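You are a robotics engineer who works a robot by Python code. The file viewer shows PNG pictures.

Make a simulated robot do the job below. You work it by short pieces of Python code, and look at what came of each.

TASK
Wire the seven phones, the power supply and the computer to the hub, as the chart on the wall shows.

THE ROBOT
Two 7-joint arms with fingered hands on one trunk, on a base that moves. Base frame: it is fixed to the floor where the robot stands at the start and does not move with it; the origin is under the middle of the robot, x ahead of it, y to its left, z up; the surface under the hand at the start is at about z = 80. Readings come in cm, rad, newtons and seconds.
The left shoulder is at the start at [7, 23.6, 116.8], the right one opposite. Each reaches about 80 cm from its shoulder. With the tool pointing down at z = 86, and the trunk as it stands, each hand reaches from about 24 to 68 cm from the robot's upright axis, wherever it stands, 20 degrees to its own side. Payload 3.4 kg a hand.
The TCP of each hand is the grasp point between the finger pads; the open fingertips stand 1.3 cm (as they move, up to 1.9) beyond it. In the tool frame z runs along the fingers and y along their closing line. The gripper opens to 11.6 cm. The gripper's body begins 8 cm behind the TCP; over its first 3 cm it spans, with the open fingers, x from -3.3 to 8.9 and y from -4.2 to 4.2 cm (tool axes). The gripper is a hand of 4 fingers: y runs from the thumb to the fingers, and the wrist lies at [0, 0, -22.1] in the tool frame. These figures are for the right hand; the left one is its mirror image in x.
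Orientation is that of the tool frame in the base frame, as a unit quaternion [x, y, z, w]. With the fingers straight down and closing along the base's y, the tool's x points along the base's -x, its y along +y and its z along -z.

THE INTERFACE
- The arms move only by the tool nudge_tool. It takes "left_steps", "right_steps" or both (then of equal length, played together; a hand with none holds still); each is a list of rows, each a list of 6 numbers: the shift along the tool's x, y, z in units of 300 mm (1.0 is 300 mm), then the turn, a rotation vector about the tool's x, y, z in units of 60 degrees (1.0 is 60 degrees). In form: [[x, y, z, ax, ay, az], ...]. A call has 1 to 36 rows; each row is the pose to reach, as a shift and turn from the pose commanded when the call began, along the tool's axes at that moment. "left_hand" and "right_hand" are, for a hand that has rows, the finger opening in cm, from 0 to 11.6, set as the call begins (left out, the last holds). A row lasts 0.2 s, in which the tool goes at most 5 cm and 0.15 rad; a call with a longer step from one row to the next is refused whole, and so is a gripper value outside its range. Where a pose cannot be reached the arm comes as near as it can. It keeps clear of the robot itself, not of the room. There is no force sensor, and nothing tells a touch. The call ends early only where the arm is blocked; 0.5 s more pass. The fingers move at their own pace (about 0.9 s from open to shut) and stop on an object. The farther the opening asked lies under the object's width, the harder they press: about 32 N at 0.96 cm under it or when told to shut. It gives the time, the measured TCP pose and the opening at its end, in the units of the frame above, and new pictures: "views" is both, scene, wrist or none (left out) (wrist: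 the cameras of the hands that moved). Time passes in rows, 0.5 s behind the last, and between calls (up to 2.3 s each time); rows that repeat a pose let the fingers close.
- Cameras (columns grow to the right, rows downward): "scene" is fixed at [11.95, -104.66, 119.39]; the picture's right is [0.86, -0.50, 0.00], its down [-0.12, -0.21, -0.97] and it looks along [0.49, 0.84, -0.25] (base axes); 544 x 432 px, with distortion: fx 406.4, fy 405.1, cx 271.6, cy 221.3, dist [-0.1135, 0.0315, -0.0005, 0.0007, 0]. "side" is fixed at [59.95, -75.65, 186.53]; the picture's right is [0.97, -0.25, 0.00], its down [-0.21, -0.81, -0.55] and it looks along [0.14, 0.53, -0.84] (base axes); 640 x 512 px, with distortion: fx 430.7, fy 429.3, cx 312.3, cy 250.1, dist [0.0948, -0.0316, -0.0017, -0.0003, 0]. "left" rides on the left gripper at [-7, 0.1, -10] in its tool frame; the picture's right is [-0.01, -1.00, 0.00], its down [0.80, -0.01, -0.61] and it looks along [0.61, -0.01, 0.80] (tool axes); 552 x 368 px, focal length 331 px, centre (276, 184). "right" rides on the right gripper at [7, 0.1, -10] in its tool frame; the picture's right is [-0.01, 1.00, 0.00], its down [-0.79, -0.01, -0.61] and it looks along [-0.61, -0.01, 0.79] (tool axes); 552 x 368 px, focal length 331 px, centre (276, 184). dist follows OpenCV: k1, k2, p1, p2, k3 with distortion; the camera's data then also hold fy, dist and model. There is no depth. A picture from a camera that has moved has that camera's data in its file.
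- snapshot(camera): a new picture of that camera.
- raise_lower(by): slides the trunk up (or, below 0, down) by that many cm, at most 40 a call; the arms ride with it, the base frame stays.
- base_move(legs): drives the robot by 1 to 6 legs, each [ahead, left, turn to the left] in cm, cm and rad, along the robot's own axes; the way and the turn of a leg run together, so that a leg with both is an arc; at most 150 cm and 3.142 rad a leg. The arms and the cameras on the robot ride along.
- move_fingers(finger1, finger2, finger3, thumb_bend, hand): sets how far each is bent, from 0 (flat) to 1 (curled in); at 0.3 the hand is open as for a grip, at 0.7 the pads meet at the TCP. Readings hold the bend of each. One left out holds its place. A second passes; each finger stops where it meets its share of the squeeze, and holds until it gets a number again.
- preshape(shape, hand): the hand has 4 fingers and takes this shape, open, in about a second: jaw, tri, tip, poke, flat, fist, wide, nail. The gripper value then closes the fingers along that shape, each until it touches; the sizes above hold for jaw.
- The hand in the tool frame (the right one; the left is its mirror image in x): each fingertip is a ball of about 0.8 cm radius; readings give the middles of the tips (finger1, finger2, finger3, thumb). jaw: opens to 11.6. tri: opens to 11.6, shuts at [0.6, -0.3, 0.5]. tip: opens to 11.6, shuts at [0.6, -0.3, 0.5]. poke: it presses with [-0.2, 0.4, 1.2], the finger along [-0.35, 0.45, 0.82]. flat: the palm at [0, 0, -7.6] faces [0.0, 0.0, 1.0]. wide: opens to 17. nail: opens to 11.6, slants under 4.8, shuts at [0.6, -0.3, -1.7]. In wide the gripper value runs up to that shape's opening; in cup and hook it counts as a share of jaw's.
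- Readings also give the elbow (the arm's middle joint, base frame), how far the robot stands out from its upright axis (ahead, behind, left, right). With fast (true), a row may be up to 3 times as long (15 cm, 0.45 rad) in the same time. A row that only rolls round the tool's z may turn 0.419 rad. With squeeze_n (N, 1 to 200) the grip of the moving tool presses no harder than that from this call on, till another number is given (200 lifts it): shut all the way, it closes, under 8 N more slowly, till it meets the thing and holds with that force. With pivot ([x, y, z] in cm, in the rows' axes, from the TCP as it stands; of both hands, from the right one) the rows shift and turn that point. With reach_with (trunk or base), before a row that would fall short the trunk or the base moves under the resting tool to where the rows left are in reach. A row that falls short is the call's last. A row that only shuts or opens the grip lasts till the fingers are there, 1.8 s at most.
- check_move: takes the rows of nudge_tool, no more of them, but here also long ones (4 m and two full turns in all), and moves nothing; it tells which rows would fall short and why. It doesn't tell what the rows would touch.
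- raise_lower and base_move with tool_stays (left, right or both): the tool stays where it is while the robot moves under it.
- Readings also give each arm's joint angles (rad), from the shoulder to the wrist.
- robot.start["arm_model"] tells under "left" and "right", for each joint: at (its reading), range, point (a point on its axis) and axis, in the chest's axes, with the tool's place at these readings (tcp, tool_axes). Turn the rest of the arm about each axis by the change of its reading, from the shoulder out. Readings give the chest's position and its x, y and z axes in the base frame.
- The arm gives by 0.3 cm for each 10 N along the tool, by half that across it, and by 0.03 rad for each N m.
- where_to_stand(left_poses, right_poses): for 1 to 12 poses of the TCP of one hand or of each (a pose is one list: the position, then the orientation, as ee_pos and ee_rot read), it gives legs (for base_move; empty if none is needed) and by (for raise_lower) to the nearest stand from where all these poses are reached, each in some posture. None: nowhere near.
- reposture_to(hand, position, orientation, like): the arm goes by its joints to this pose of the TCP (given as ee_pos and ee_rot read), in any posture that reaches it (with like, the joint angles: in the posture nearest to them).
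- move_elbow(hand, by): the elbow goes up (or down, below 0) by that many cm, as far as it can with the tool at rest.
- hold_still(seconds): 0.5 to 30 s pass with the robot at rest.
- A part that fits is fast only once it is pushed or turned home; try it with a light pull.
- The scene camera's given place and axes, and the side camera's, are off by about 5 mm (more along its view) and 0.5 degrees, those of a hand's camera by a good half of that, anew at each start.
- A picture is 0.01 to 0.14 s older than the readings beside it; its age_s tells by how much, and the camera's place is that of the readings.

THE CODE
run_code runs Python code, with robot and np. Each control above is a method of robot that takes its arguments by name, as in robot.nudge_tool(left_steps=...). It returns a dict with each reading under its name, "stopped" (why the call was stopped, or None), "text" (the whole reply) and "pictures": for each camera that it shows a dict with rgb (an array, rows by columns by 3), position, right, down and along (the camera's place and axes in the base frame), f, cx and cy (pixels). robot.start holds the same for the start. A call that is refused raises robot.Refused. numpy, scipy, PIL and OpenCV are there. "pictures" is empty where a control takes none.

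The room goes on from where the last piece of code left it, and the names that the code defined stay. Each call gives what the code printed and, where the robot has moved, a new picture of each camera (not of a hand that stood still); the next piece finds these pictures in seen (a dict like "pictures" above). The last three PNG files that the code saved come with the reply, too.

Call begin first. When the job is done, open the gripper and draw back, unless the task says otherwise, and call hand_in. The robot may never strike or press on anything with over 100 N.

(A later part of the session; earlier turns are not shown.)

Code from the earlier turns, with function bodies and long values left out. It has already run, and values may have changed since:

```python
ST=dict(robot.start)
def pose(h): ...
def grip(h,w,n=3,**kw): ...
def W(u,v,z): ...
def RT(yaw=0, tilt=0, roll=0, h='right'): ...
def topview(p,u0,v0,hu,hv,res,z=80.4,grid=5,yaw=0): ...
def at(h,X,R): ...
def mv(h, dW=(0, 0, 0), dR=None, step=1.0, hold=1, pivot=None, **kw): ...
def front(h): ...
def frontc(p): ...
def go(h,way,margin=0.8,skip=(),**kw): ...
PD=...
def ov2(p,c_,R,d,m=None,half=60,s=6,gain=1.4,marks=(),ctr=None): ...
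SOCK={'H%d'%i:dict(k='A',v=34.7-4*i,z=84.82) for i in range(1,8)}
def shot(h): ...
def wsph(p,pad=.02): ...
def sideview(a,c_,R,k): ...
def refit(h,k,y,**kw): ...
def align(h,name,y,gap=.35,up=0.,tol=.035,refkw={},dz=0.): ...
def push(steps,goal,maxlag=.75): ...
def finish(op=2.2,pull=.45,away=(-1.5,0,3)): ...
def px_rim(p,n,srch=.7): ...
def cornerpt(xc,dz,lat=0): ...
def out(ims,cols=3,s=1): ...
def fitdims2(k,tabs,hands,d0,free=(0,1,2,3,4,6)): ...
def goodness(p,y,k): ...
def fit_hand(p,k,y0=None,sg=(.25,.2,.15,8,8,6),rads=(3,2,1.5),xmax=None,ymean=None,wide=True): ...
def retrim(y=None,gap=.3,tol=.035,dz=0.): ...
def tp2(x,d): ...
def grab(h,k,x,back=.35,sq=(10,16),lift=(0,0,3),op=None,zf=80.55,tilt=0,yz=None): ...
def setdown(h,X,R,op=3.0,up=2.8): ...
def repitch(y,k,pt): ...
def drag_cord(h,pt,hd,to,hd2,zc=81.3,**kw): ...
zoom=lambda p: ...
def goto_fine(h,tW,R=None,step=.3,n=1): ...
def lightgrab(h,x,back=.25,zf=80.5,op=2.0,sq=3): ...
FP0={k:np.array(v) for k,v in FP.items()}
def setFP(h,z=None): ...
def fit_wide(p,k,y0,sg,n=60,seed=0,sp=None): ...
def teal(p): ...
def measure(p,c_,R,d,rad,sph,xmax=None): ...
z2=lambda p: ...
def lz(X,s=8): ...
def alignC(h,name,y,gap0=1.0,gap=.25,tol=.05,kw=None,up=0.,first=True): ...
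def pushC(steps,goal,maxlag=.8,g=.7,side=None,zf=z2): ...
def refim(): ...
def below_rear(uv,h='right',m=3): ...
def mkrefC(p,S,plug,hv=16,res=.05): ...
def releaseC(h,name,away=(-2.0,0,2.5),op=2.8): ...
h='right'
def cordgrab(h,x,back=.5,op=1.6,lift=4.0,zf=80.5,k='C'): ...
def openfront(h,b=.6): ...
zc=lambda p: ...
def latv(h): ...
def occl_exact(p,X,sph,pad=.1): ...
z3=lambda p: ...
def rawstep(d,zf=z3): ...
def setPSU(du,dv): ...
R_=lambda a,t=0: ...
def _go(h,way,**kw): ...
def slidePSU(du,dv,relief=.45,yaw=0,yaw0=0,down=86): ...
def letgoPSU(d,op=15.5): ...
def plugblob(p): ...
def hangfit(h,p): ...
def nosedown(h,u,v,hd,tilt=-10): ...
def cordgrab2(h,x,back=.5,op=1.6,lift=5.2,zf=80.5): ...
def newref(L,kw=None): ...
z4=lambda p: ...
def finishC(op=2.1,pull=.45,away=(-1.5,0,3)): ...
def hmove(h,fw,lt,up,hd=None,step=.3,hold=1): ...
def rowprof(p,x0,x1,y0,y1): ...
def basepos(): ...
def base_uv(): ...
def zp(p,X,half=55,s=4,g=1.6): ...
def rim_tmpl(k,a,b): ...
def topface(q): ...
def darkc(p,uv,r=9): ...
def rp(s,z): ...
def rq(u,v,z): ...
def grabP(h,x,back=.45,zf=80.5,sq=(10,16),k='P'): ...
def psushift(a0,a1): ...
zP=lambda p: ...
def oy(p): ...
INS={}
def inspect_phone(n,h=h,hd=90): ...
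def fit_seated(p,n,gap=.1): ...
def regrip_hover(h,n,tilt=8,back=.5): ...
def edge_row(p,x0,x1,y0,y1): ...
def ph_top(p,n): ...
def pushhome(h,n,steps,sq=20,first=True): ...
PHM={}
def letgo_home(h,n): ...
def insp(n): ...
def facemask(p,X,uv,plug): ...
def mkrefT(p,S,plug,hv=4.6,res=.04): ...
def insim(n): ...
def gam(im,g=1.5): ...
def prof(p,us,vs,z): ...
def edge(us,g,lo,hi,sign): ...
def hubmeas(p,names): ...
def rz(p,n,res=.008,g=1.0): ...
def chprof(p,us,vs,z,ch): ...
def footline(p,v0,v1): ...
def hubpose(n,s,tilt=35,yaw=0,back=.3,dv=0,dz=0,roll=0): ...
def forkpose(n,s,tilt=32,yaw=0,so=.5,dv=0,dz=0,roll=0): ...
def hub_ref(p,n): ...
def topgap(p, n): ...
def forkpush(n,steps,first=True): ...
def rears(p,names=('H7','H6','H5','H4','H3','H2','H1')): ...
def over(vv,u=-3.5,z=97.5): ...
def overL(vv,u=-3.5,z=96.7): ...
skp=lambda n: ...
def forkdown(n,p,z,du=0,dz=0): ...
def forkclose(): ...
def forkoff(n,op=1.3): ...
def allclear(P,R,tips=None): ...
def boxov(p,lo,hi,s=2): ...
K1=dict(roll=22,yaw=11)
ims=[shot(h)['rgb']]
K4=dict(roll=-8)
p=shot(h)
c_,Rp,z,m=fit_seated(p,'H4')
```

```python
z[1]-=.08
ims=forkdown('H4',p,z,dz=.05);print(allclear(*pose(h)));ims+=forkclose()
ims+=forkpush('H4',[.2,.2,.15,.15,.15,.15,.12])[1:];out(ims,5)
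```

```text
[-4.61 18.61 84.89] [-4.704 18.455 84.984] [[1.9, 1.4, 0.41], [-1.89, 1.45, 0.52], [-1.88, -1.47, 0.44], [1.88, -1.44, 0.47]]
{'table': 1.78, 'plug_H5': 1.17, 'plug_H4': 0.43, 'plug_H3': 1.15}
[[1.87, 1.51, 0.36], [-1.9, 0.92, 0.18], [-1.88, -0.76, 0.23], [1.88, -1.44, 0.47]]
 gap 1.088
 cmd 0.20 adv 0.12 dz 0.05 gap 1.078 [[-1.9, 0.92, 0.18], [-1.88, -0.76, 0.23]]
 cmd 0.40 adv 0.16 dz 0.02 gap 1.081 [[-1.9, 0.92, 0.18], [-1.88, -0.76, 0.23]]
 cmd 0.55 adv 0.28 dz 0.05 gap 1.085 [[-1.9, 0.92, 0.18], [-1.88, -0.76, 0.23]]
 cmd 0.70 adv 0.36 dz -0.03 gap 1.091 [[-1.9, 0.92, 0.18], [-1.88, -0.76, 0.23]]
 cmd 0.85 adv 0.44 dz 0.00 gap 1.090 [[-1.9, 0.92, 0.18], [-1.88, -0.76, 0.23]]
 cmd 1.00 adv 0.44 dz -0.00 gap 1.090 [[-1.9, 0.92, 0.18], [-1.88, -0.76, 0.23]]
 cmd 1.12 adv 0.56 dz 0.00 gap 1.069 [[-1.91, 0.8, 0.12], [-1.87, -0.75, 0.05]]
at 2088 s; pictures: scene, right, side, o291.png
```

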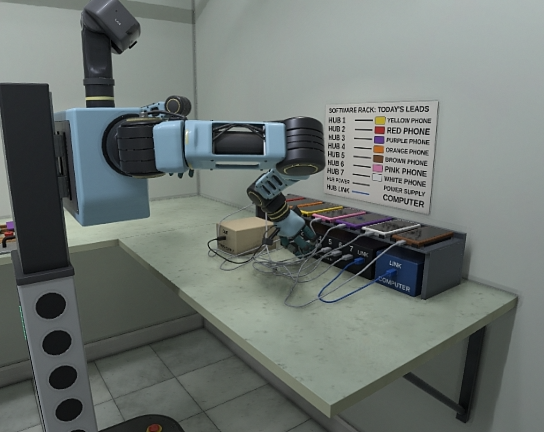

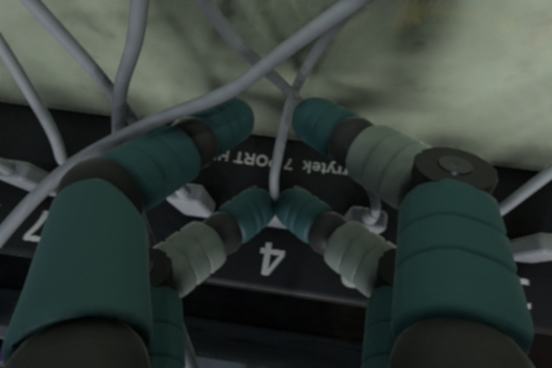

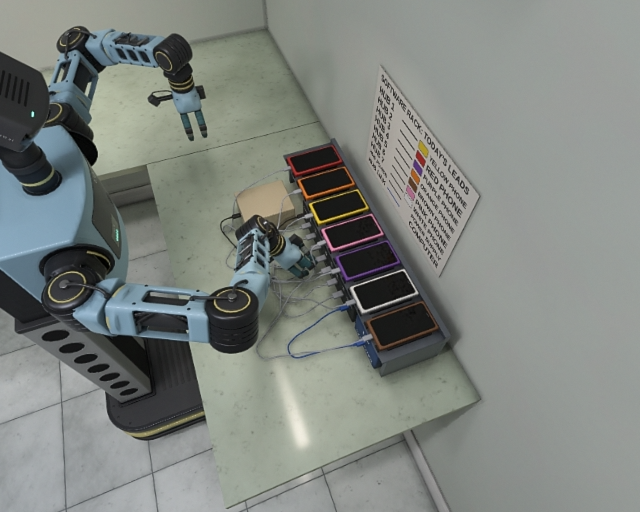

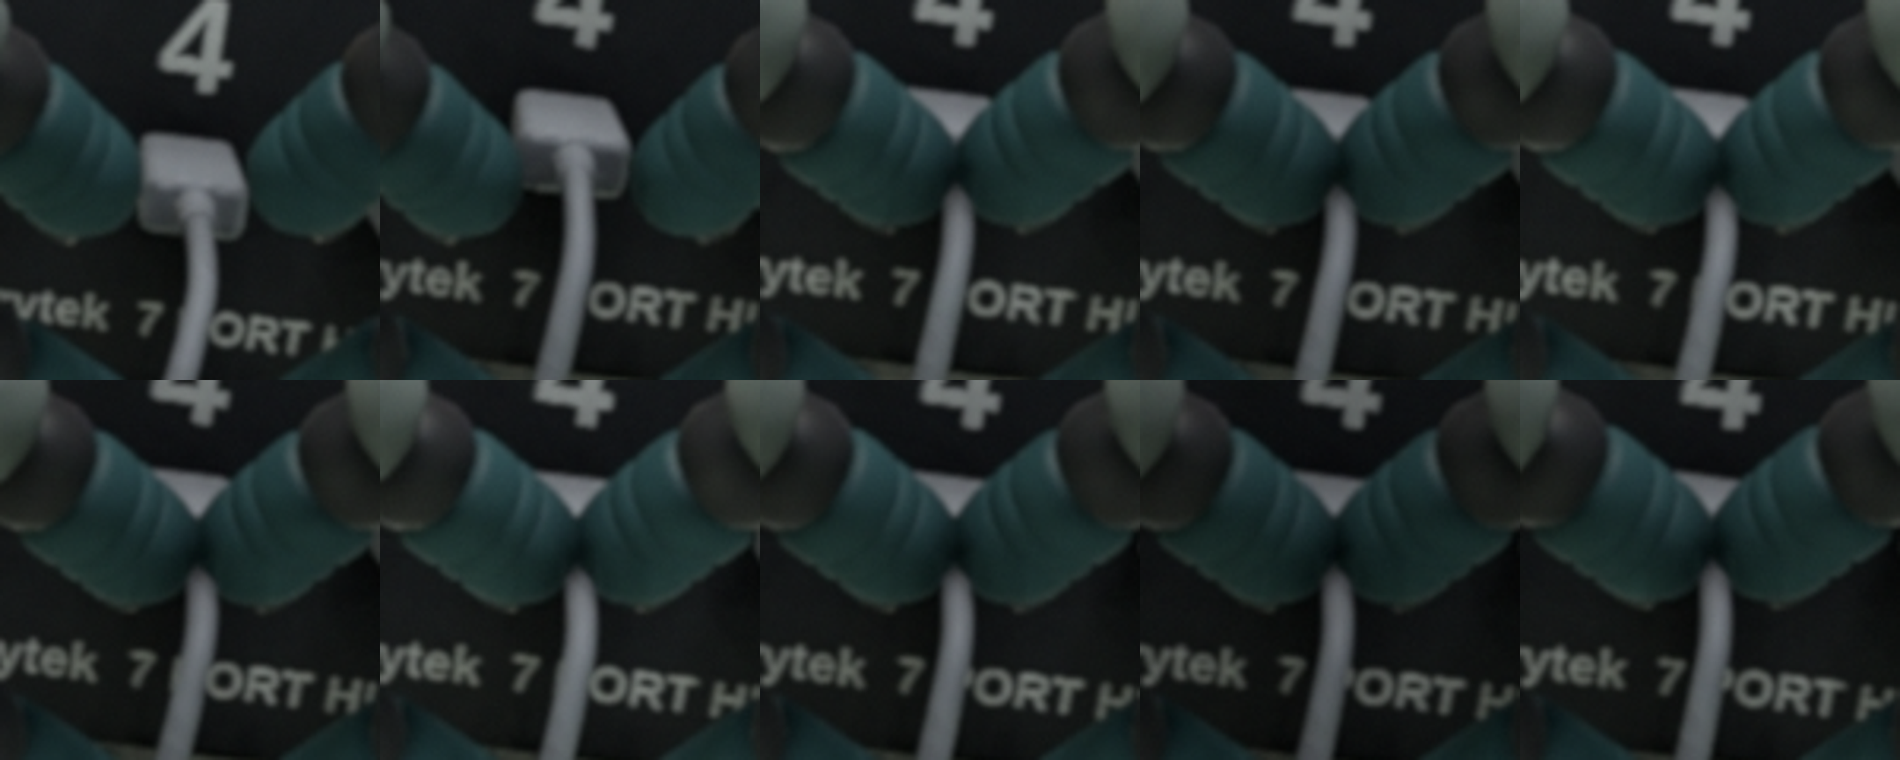

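```python
ims=forkpush('H4',[.1,.1],first=False);ims+=forkoff('H4')
go(h,[forkpose('H4',2.8,35,**K4)],step=.7,hold=1,quiet=True,margin=.1,skip=('plug_H4',));p=shot(h)
c_,Rp,z,m=fit_seated(p,'H4');out(ims+[ov2(p,c_,Rp,PD['A'],m,50,4.3)],4);out([p['rgb']],1,1.5)
```

```text
cmd 1.22 adv 0.55 dz 0.00 gap 1.070 [[-1.91, 0.8, 0.12], [-1.87, -0.75, 0.05]]
 cmd 1.32 adv 0.55 dz -0.01 gap 1.075 [[-1.91, 0.8, 0.12], [-1.87, -0.75, 0.05]]
 after: gap 1.080 [[1.91, 1.42, 0.39], [-1.83, 1.54, 0.58], [-1.95, -1.69, 0.46], [1.88, -1.44, 0.47]]
at 2093 s; pictures: scene, right, side, o292.png, o293.png
```

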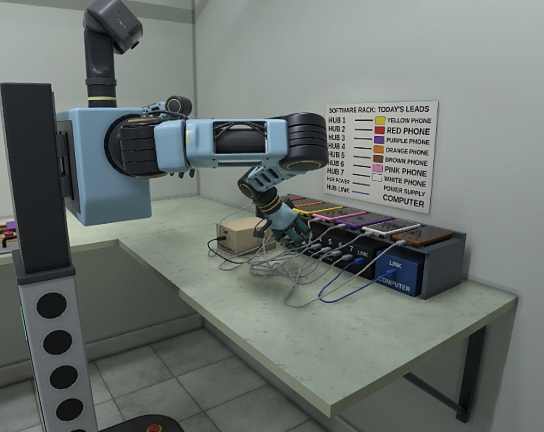

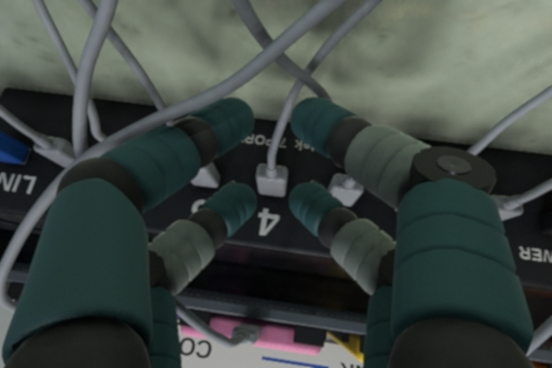

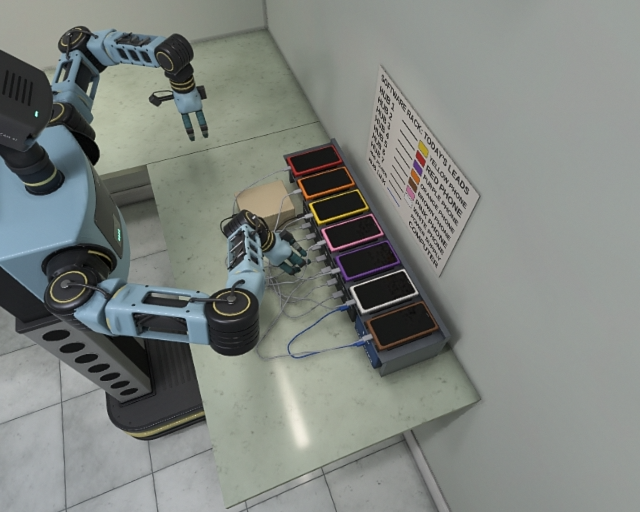

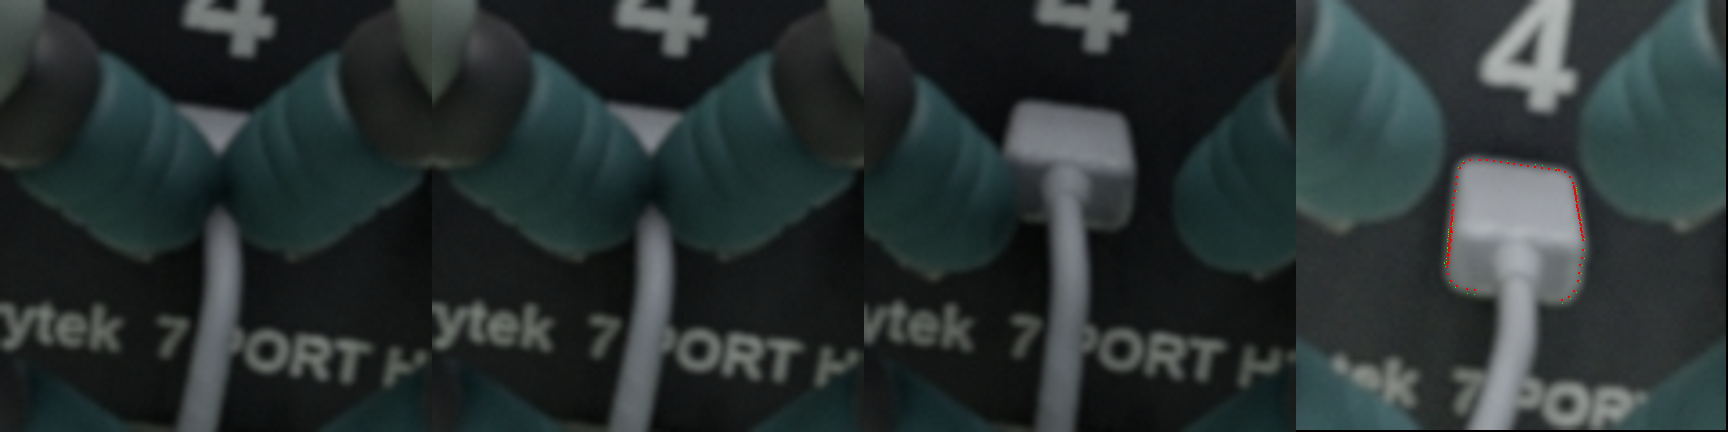

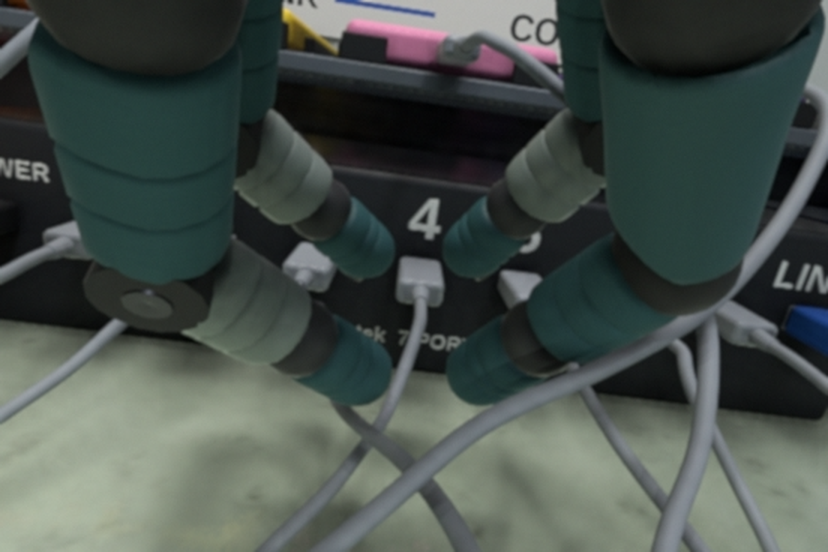

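```python
K5=dict(roll=-16,yaw=-8)
go(h,[forkpose('H5',2.8,35,dv=.5,**K5)],step=.8,hold=2,quiet=True,margin=.3);p=shot(h)
c_,Rp,z,m=fit_seated(p,'H5');print(z.round(2),len(m[0]),front(h),frontc(p),allclear(*forkpose('H5',0,35,so=0,**K5)))
out([p['rgb'],ov2(p,c_,Rp,PD['A'],m,50,3.6)],2,1.5)
```

```text
[-0.09  0.1   0.04] 99 [-6.445 15.925 87.141] [-6.513 15.994 87.047] {'table': 1.58, 'plug_H6': 1.25, 'plug_H5': -0.08, 'plug_H4': 0.25, 'plug_H3': 1.91}
at 2094 s; pictures: scene, right, side, o294.png
```

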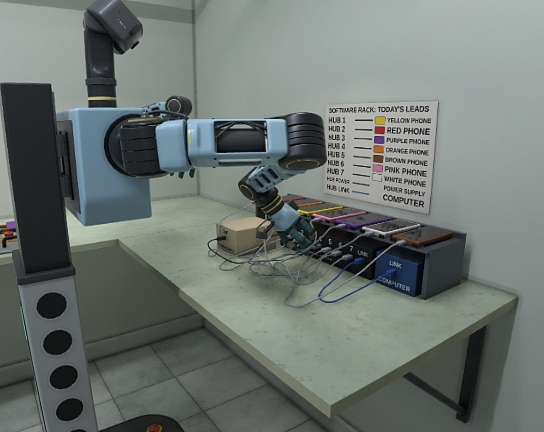

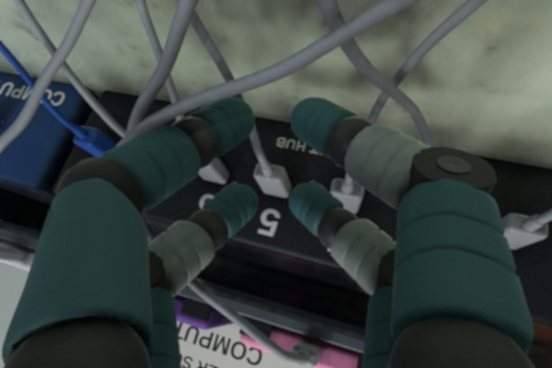

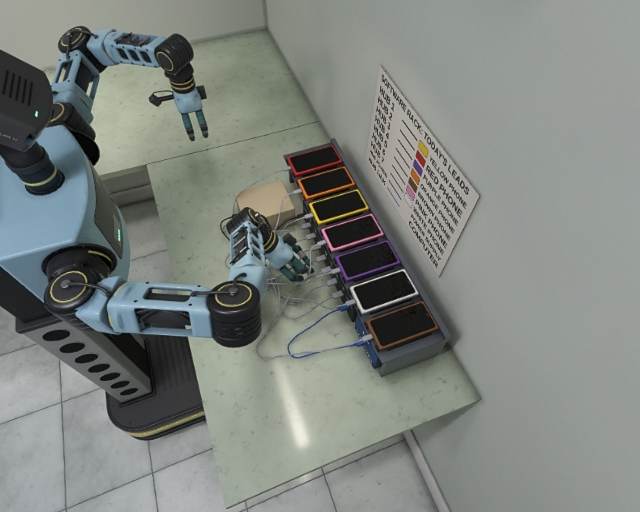

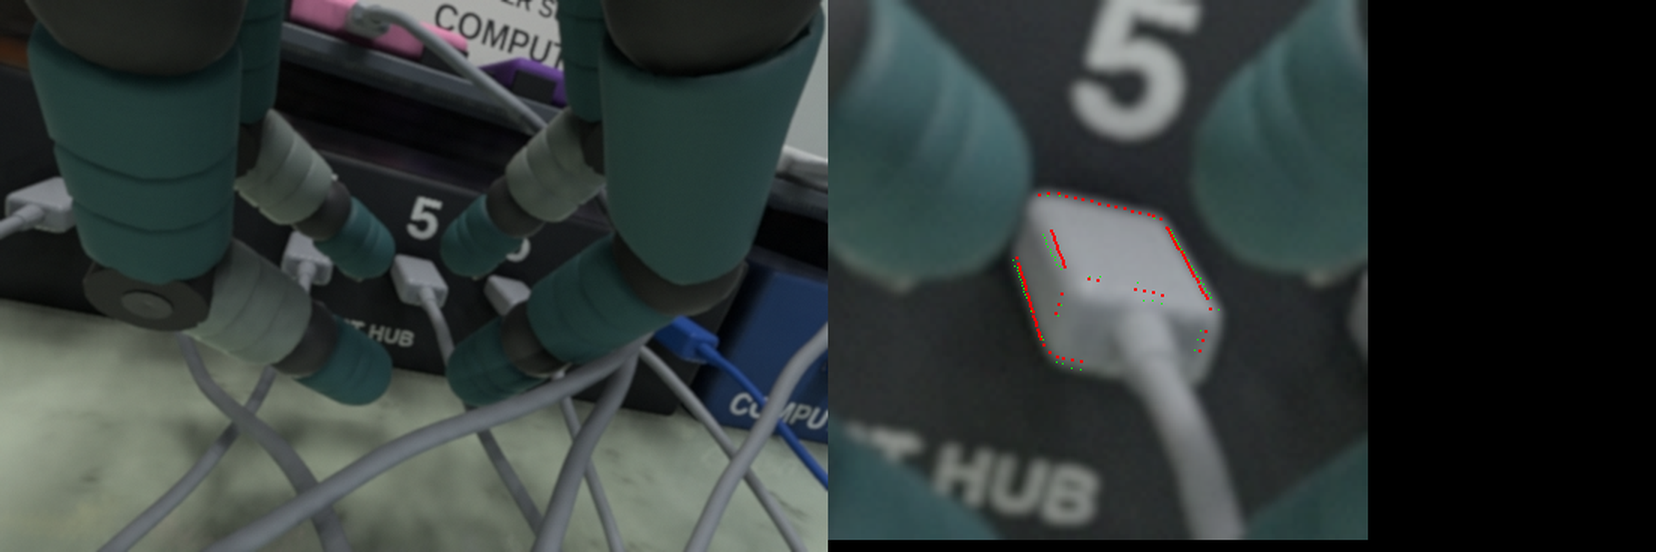

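```python
z[1]-=.06
ims=forkdown('H5',p,z,dz=0);print(allclear(*pose(h)));ims+=forkclose()
ims+=forkpush('H5',[.2,.2,.2,.15,.15,.15,.12,.12])[1:];out(ims,6)
```

```text
[-4.58 14.74 84.85] [-4.662 14.933 84.863] [[1.91, 1.42, 0.39], [-1.91, 1.37, 0.52], [-1.92, -1.41, 0.54], [1.88, -1.44, 0.47]]
{'table': 1.5, 'plug_H6': 1.57, 'plug_H5': 0.31, 'plug_H4': 0.55, 'plug_H3': 2.08}
[[1.91, 1.42, 0.39], [-1.9, 0.88, 0.3], [-1.81, -0.87, 0.24], [1.88, -1.55, 0.6]]
 gap 0.800
 cmd 0.20 adv 0.07 dz 0.15 gap 0.783 [[-1.9, 0.88, 0.3], [-1.81, -0.87, 0.24]]
 cmd 0.40 adv 0.13 dz 0.03 gap 0.811 [[-1.9, 0.88, 0.3], [-1.81, -0.87, 0.24]]
 cmd 0.60 adv 0.25 dz 0.13 gap 0.777 [[-1.94, 0.77, 0.34], [-1.81, -0.87, 0.24]]
 cmd 0.75 adv 0.27 dz 0.02 gap 0.784 [[-1.94, 0.77, 0.34], [-1.81, -0.87, 0.24]]
 cmd 0.90 adv 0.43 dz 0.16 gap 0.781 [[-1.94, 0.77, 0.34], [-1.81, -0.87, 0.24]]
 cmd 1.05 adv 0.47 dz 0.13 gap 0.784 [[-1.94, 0.77, 0.34], [-1.81, -0.87, 0.24]]
 cmd 1.17 adv 0.46 dz 0.01 gap 0.788 [[-1.87, 0.78, 0.24], [-1.85, -0.98, 0.24]]
 cmd 1.29 adv 0.48 dz 0.01 gap 0.788 [[-1.95, 0.68, 0.25], [-1.85, -0.98, 0.24]]
at 2103 s; pictures: scene, right, side, o295.png
```

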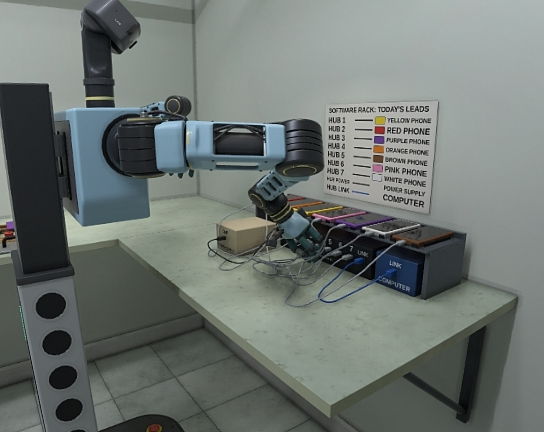

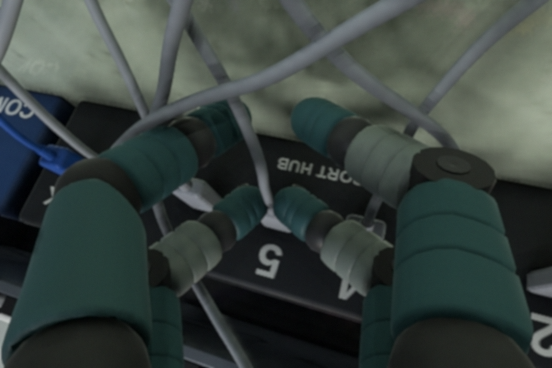

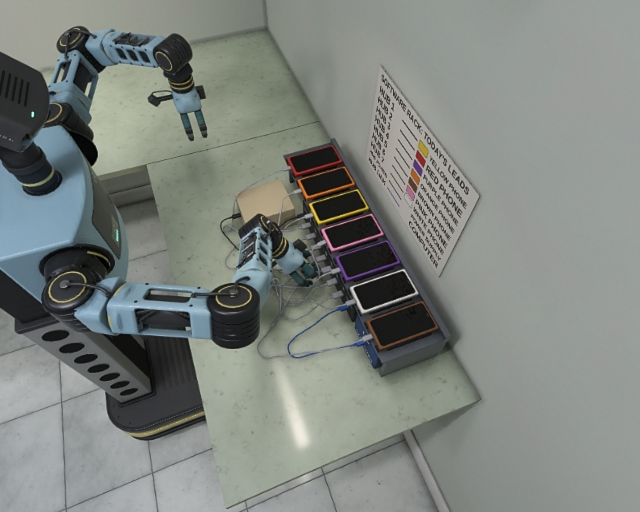

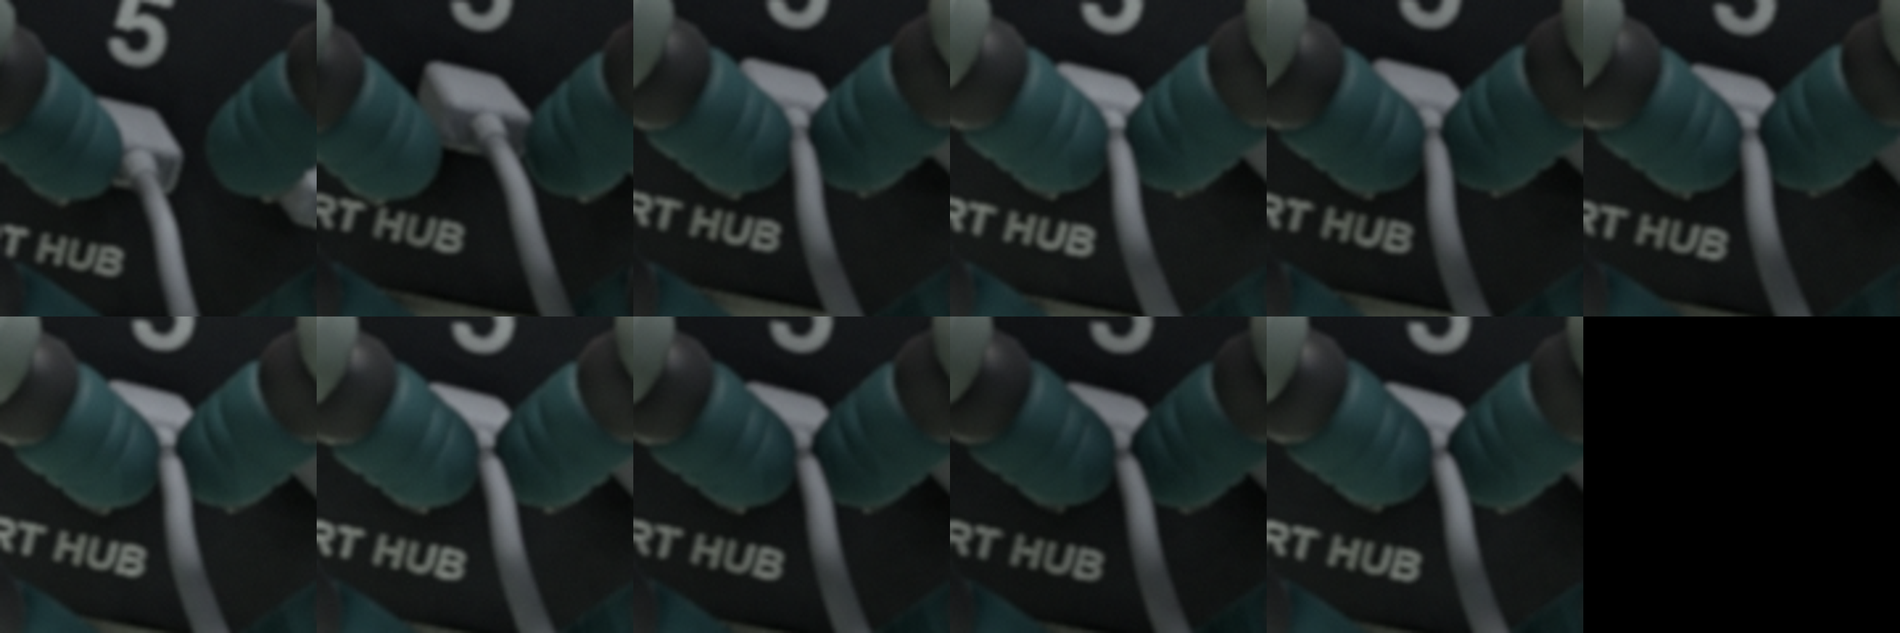

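```python
ims=forkoff('H5',op=1.6);mv(h,(-.8,0,.4),step=.5,hold=0);grip(h,2.4,3);ims=[shot(h)['rgb']]
go(h,[forkpose('H5',2.0,35,dv=-.2,**K5)],step=.6,hold=1,quiet=True,margin=-.2,skip=('plug_H5',));ims.append(shot(h)['rgb'])
grip(h,1.2,3,squeeze_n=8);go(h,[forkpose('H5',3.0,35,dv=.5,**K5)],step=.6,hold=1,quiet=True,margin=.1);ims.append(shot(h)['rgb']);out(ims,3,1.15)
```

```text
after: gap 0.792 [[1.87, 1.22, 0.36], [-1.91, 1.33, 0.44], [-1.91, -1.19, 0.4], [1.88, -1.37, 0.42]]
at 2113 s; pictures: scene, right, side, o296.png
```

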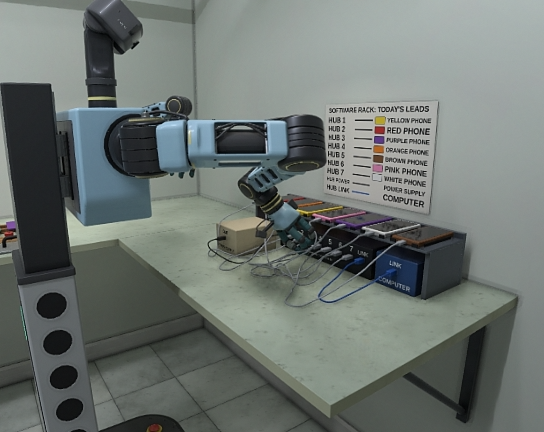

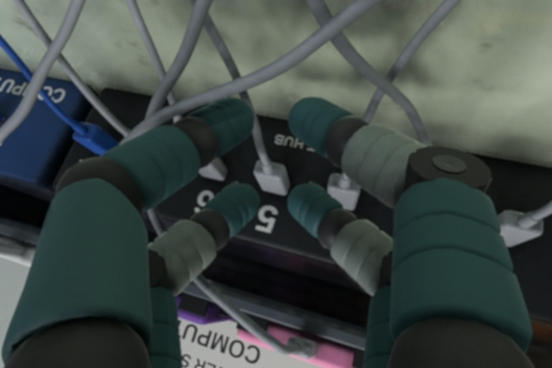

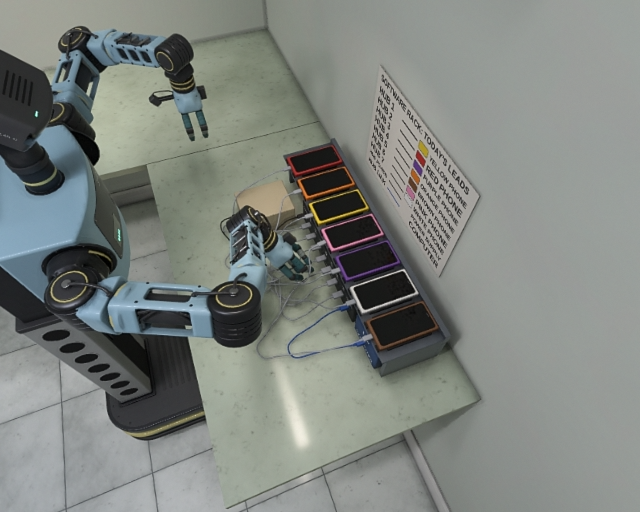

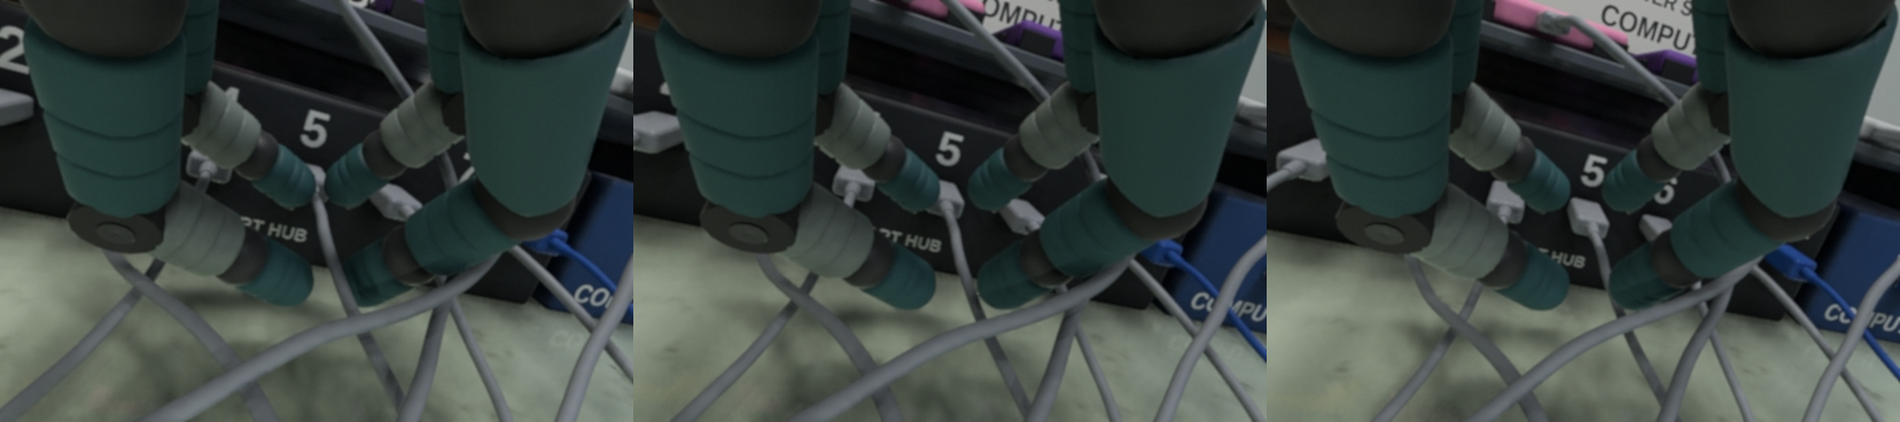

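```python
print(ST[h+'_fingertips'])
go(h,[forkpose('H4',3.0,35,**K4)],step=.8,hold=0,quiet=True,margin=.3);ims=[shot(h)['rgb']]
go(h,[forkpose('H3',3.2,35,dv=.6)],step=.8,hold=0,quiet=True,margin=.3);ims.append(shot(h)['rgb'])
go(h,[forkpose('H3',7,35,dv=.6)],step=1,hold=0,quiet=True);ims.append(shot(h)['rgb']);out(ims,3,1.15)
```

```text
[[1.91, 1.25, 0.51], [-1.95, 1.39, 0.43], [-1.85, -1.38, 0.52], [1.87, -1.36, 0.58]]
at 2117 s; pictures: scene, right, side, o297.png
```

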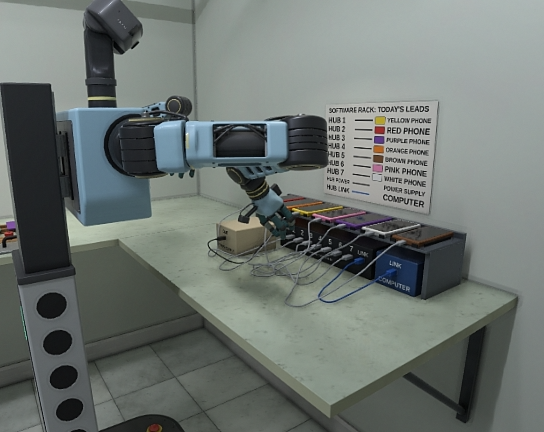

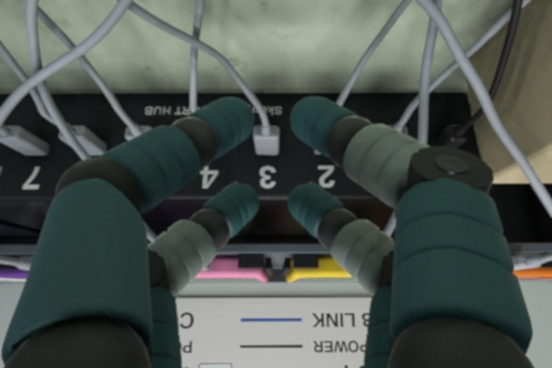

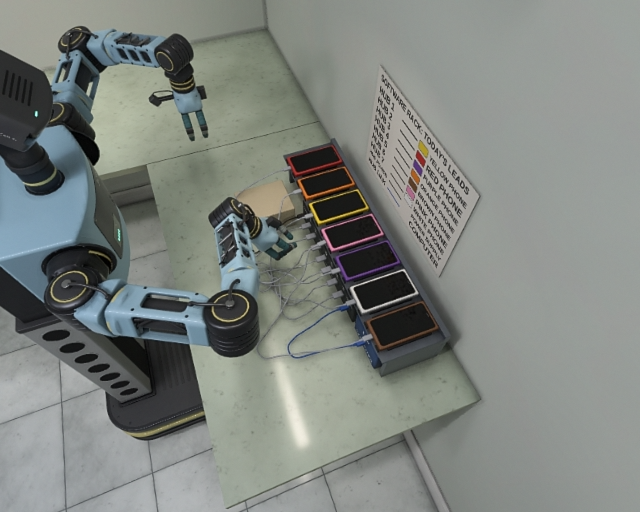

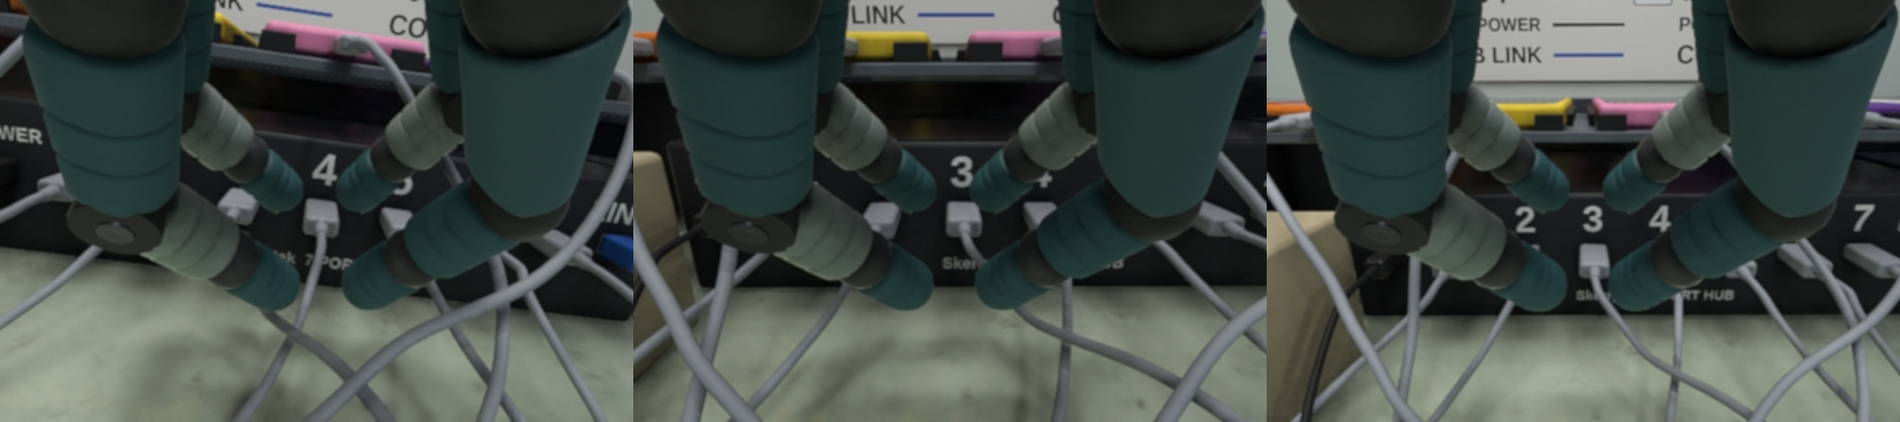

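```python
go(h,[forkpose('H3',17,35,dv=.6)],step=1.5,hold=0,quiet=True);grip(h,6,3,squeeze_n=32)
go(h,[at(h,W(-9,19,101),RT(50,10,h=h))],step=3,hold=0,quiet=True)
HV3={vv:over(vv) for vv in(20,14,9,5)}
for vv in HV3: print(vv,rears(HV3[vv]))
out([gam(topview(HV3[vv],-2.2,18,2.6,18,.019,85.25,0)) for vv in HV3],1)
```

```text
20 {'H4': 2.86, 'H3': 2.85, 'H2': 2.85, 'H1': 3.0}
14 {'H6': 2.83, 'H5': 2.85, 'H4': 2.83, 'H3': 2.86, 'H2': 2.93, 'H1': 2.93}
9 {'H7': 2.85, 'H6': 2.85, 'H5': 2.85, 'H4': 2.83, 'H3': 2.83, 'H2': 2.88, 'H1': 3.12}
5 {'H7': 2.86, 'H6': 2.91, 'H5': 2.8, 'H4': 2.83, 'H3': 2.79, 'H2': 2.84, 'H1': 3.17}
at 2128 s; pictures: scene, right, side, o298.png
```

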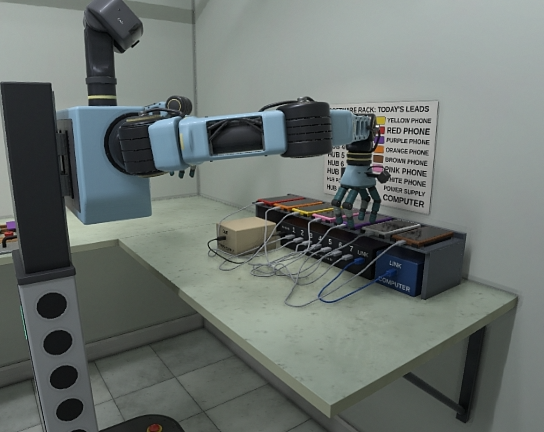

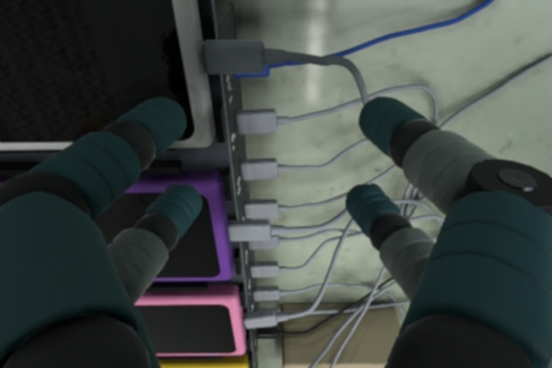

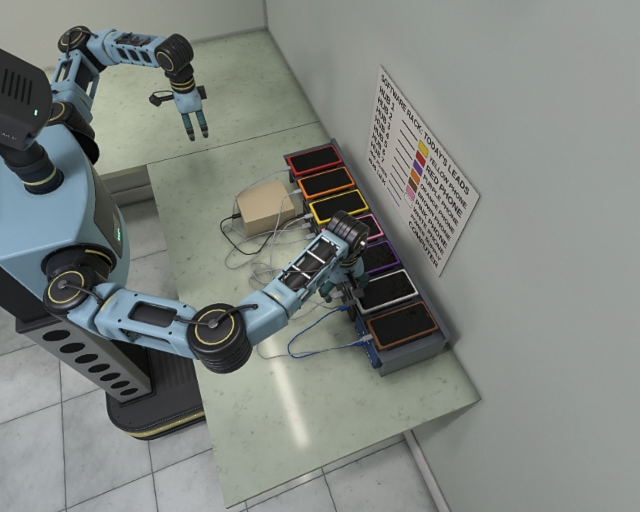

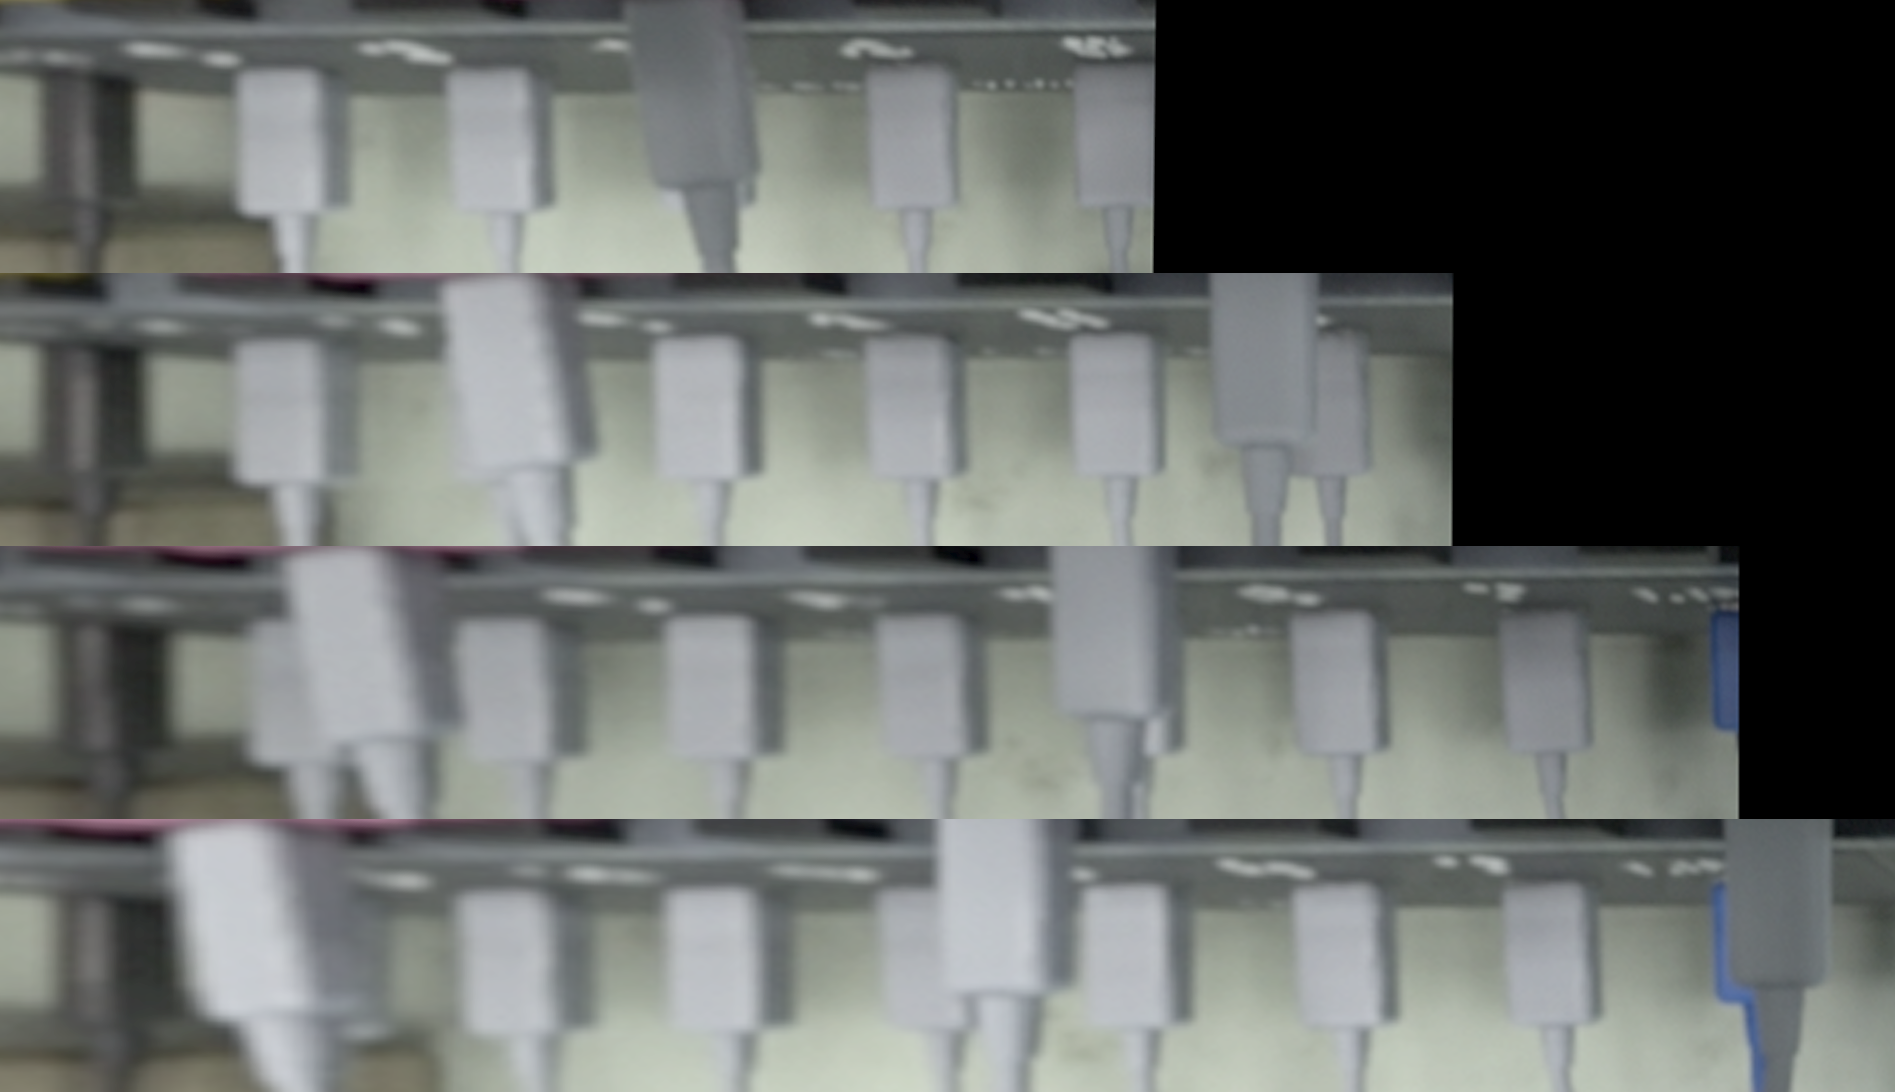

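```python
INS0=dict(INS)
def insp2(n):
    S=SOCK[n];R=RT(90,0,h=h);X=W(S['u']-.5,S['v']-1.0,97.6)-R.apply(FP0[h]);go(h,[(X,R)],step=3,hold=2,quiet=True);INS[n]=shot(h);return insim(n)
def insim0(n):
    S=SOCK[n];im=topview(INS0[n],S['u']-1.2,S['v'],2.4,1.6,.011,92.9,0);return gam(im,1.3)
ns=['purple','pink','yellow','orange']
ims=[insp2(n) for n in ns]
out(ims+[insim0(n) for n in ns],4)
```

```text
at 2135 s; pictures: scene, right, side, o299.png
```

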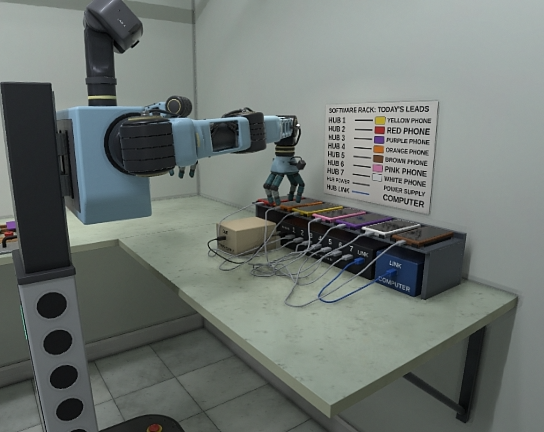

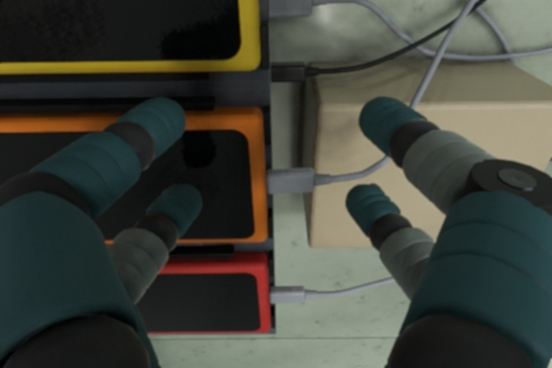

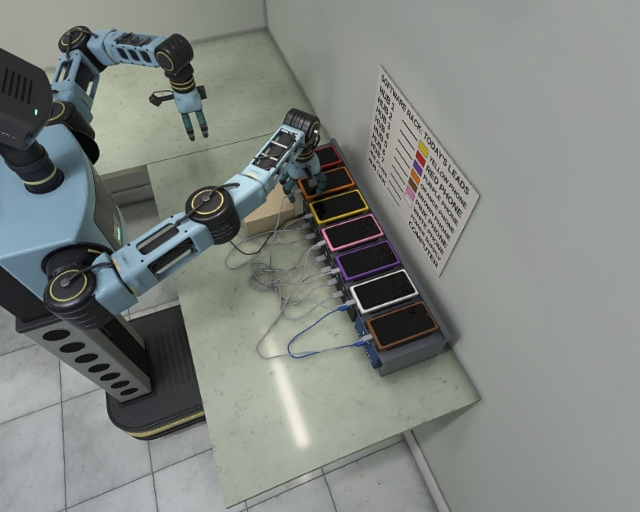

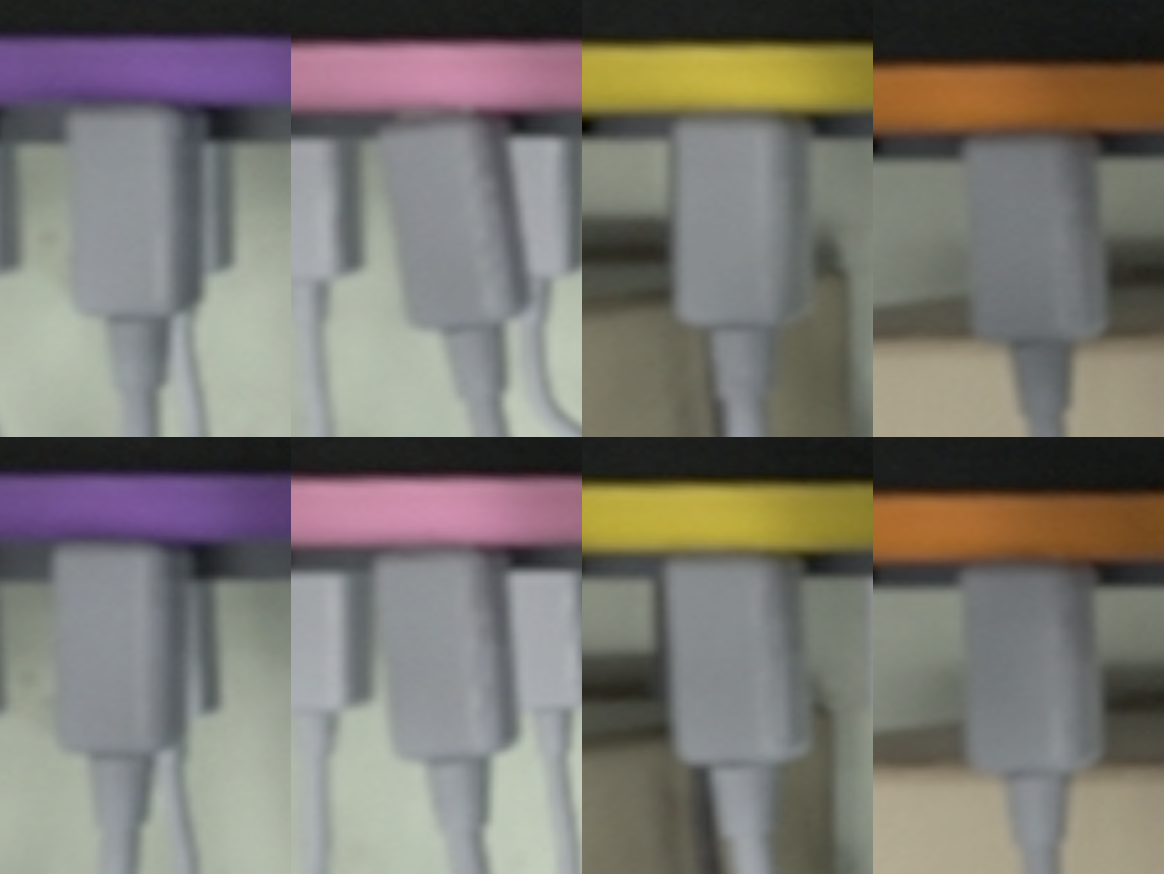

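```python
go(h,[at(h,W(-4,30,100),RT(60,0,h=h)),at(h,W(-5,19,100),RT(0,8,h=h))],step=3,hold=0,quiet=True)
ims=regrip_hover(h,'pink');p=shot(h);print(frontc(p));out(ims+[z4(p),p['rgb']],5)
```

```text
 plug [ 0.   -0.15  0.01] 59 move [ 0.15 -0.34 -0.92]
 plug [-0.02 -0.1   0.03] 52 move [ 0.18  0.16 -0.71]
 plug [-0.01 -0.16 -0.01] 57 move [ 0.02  0.04 -0.06]
[-2.669 18.512 92.845]
at 2146 s; pictures: scene, right, side, o300.png
```

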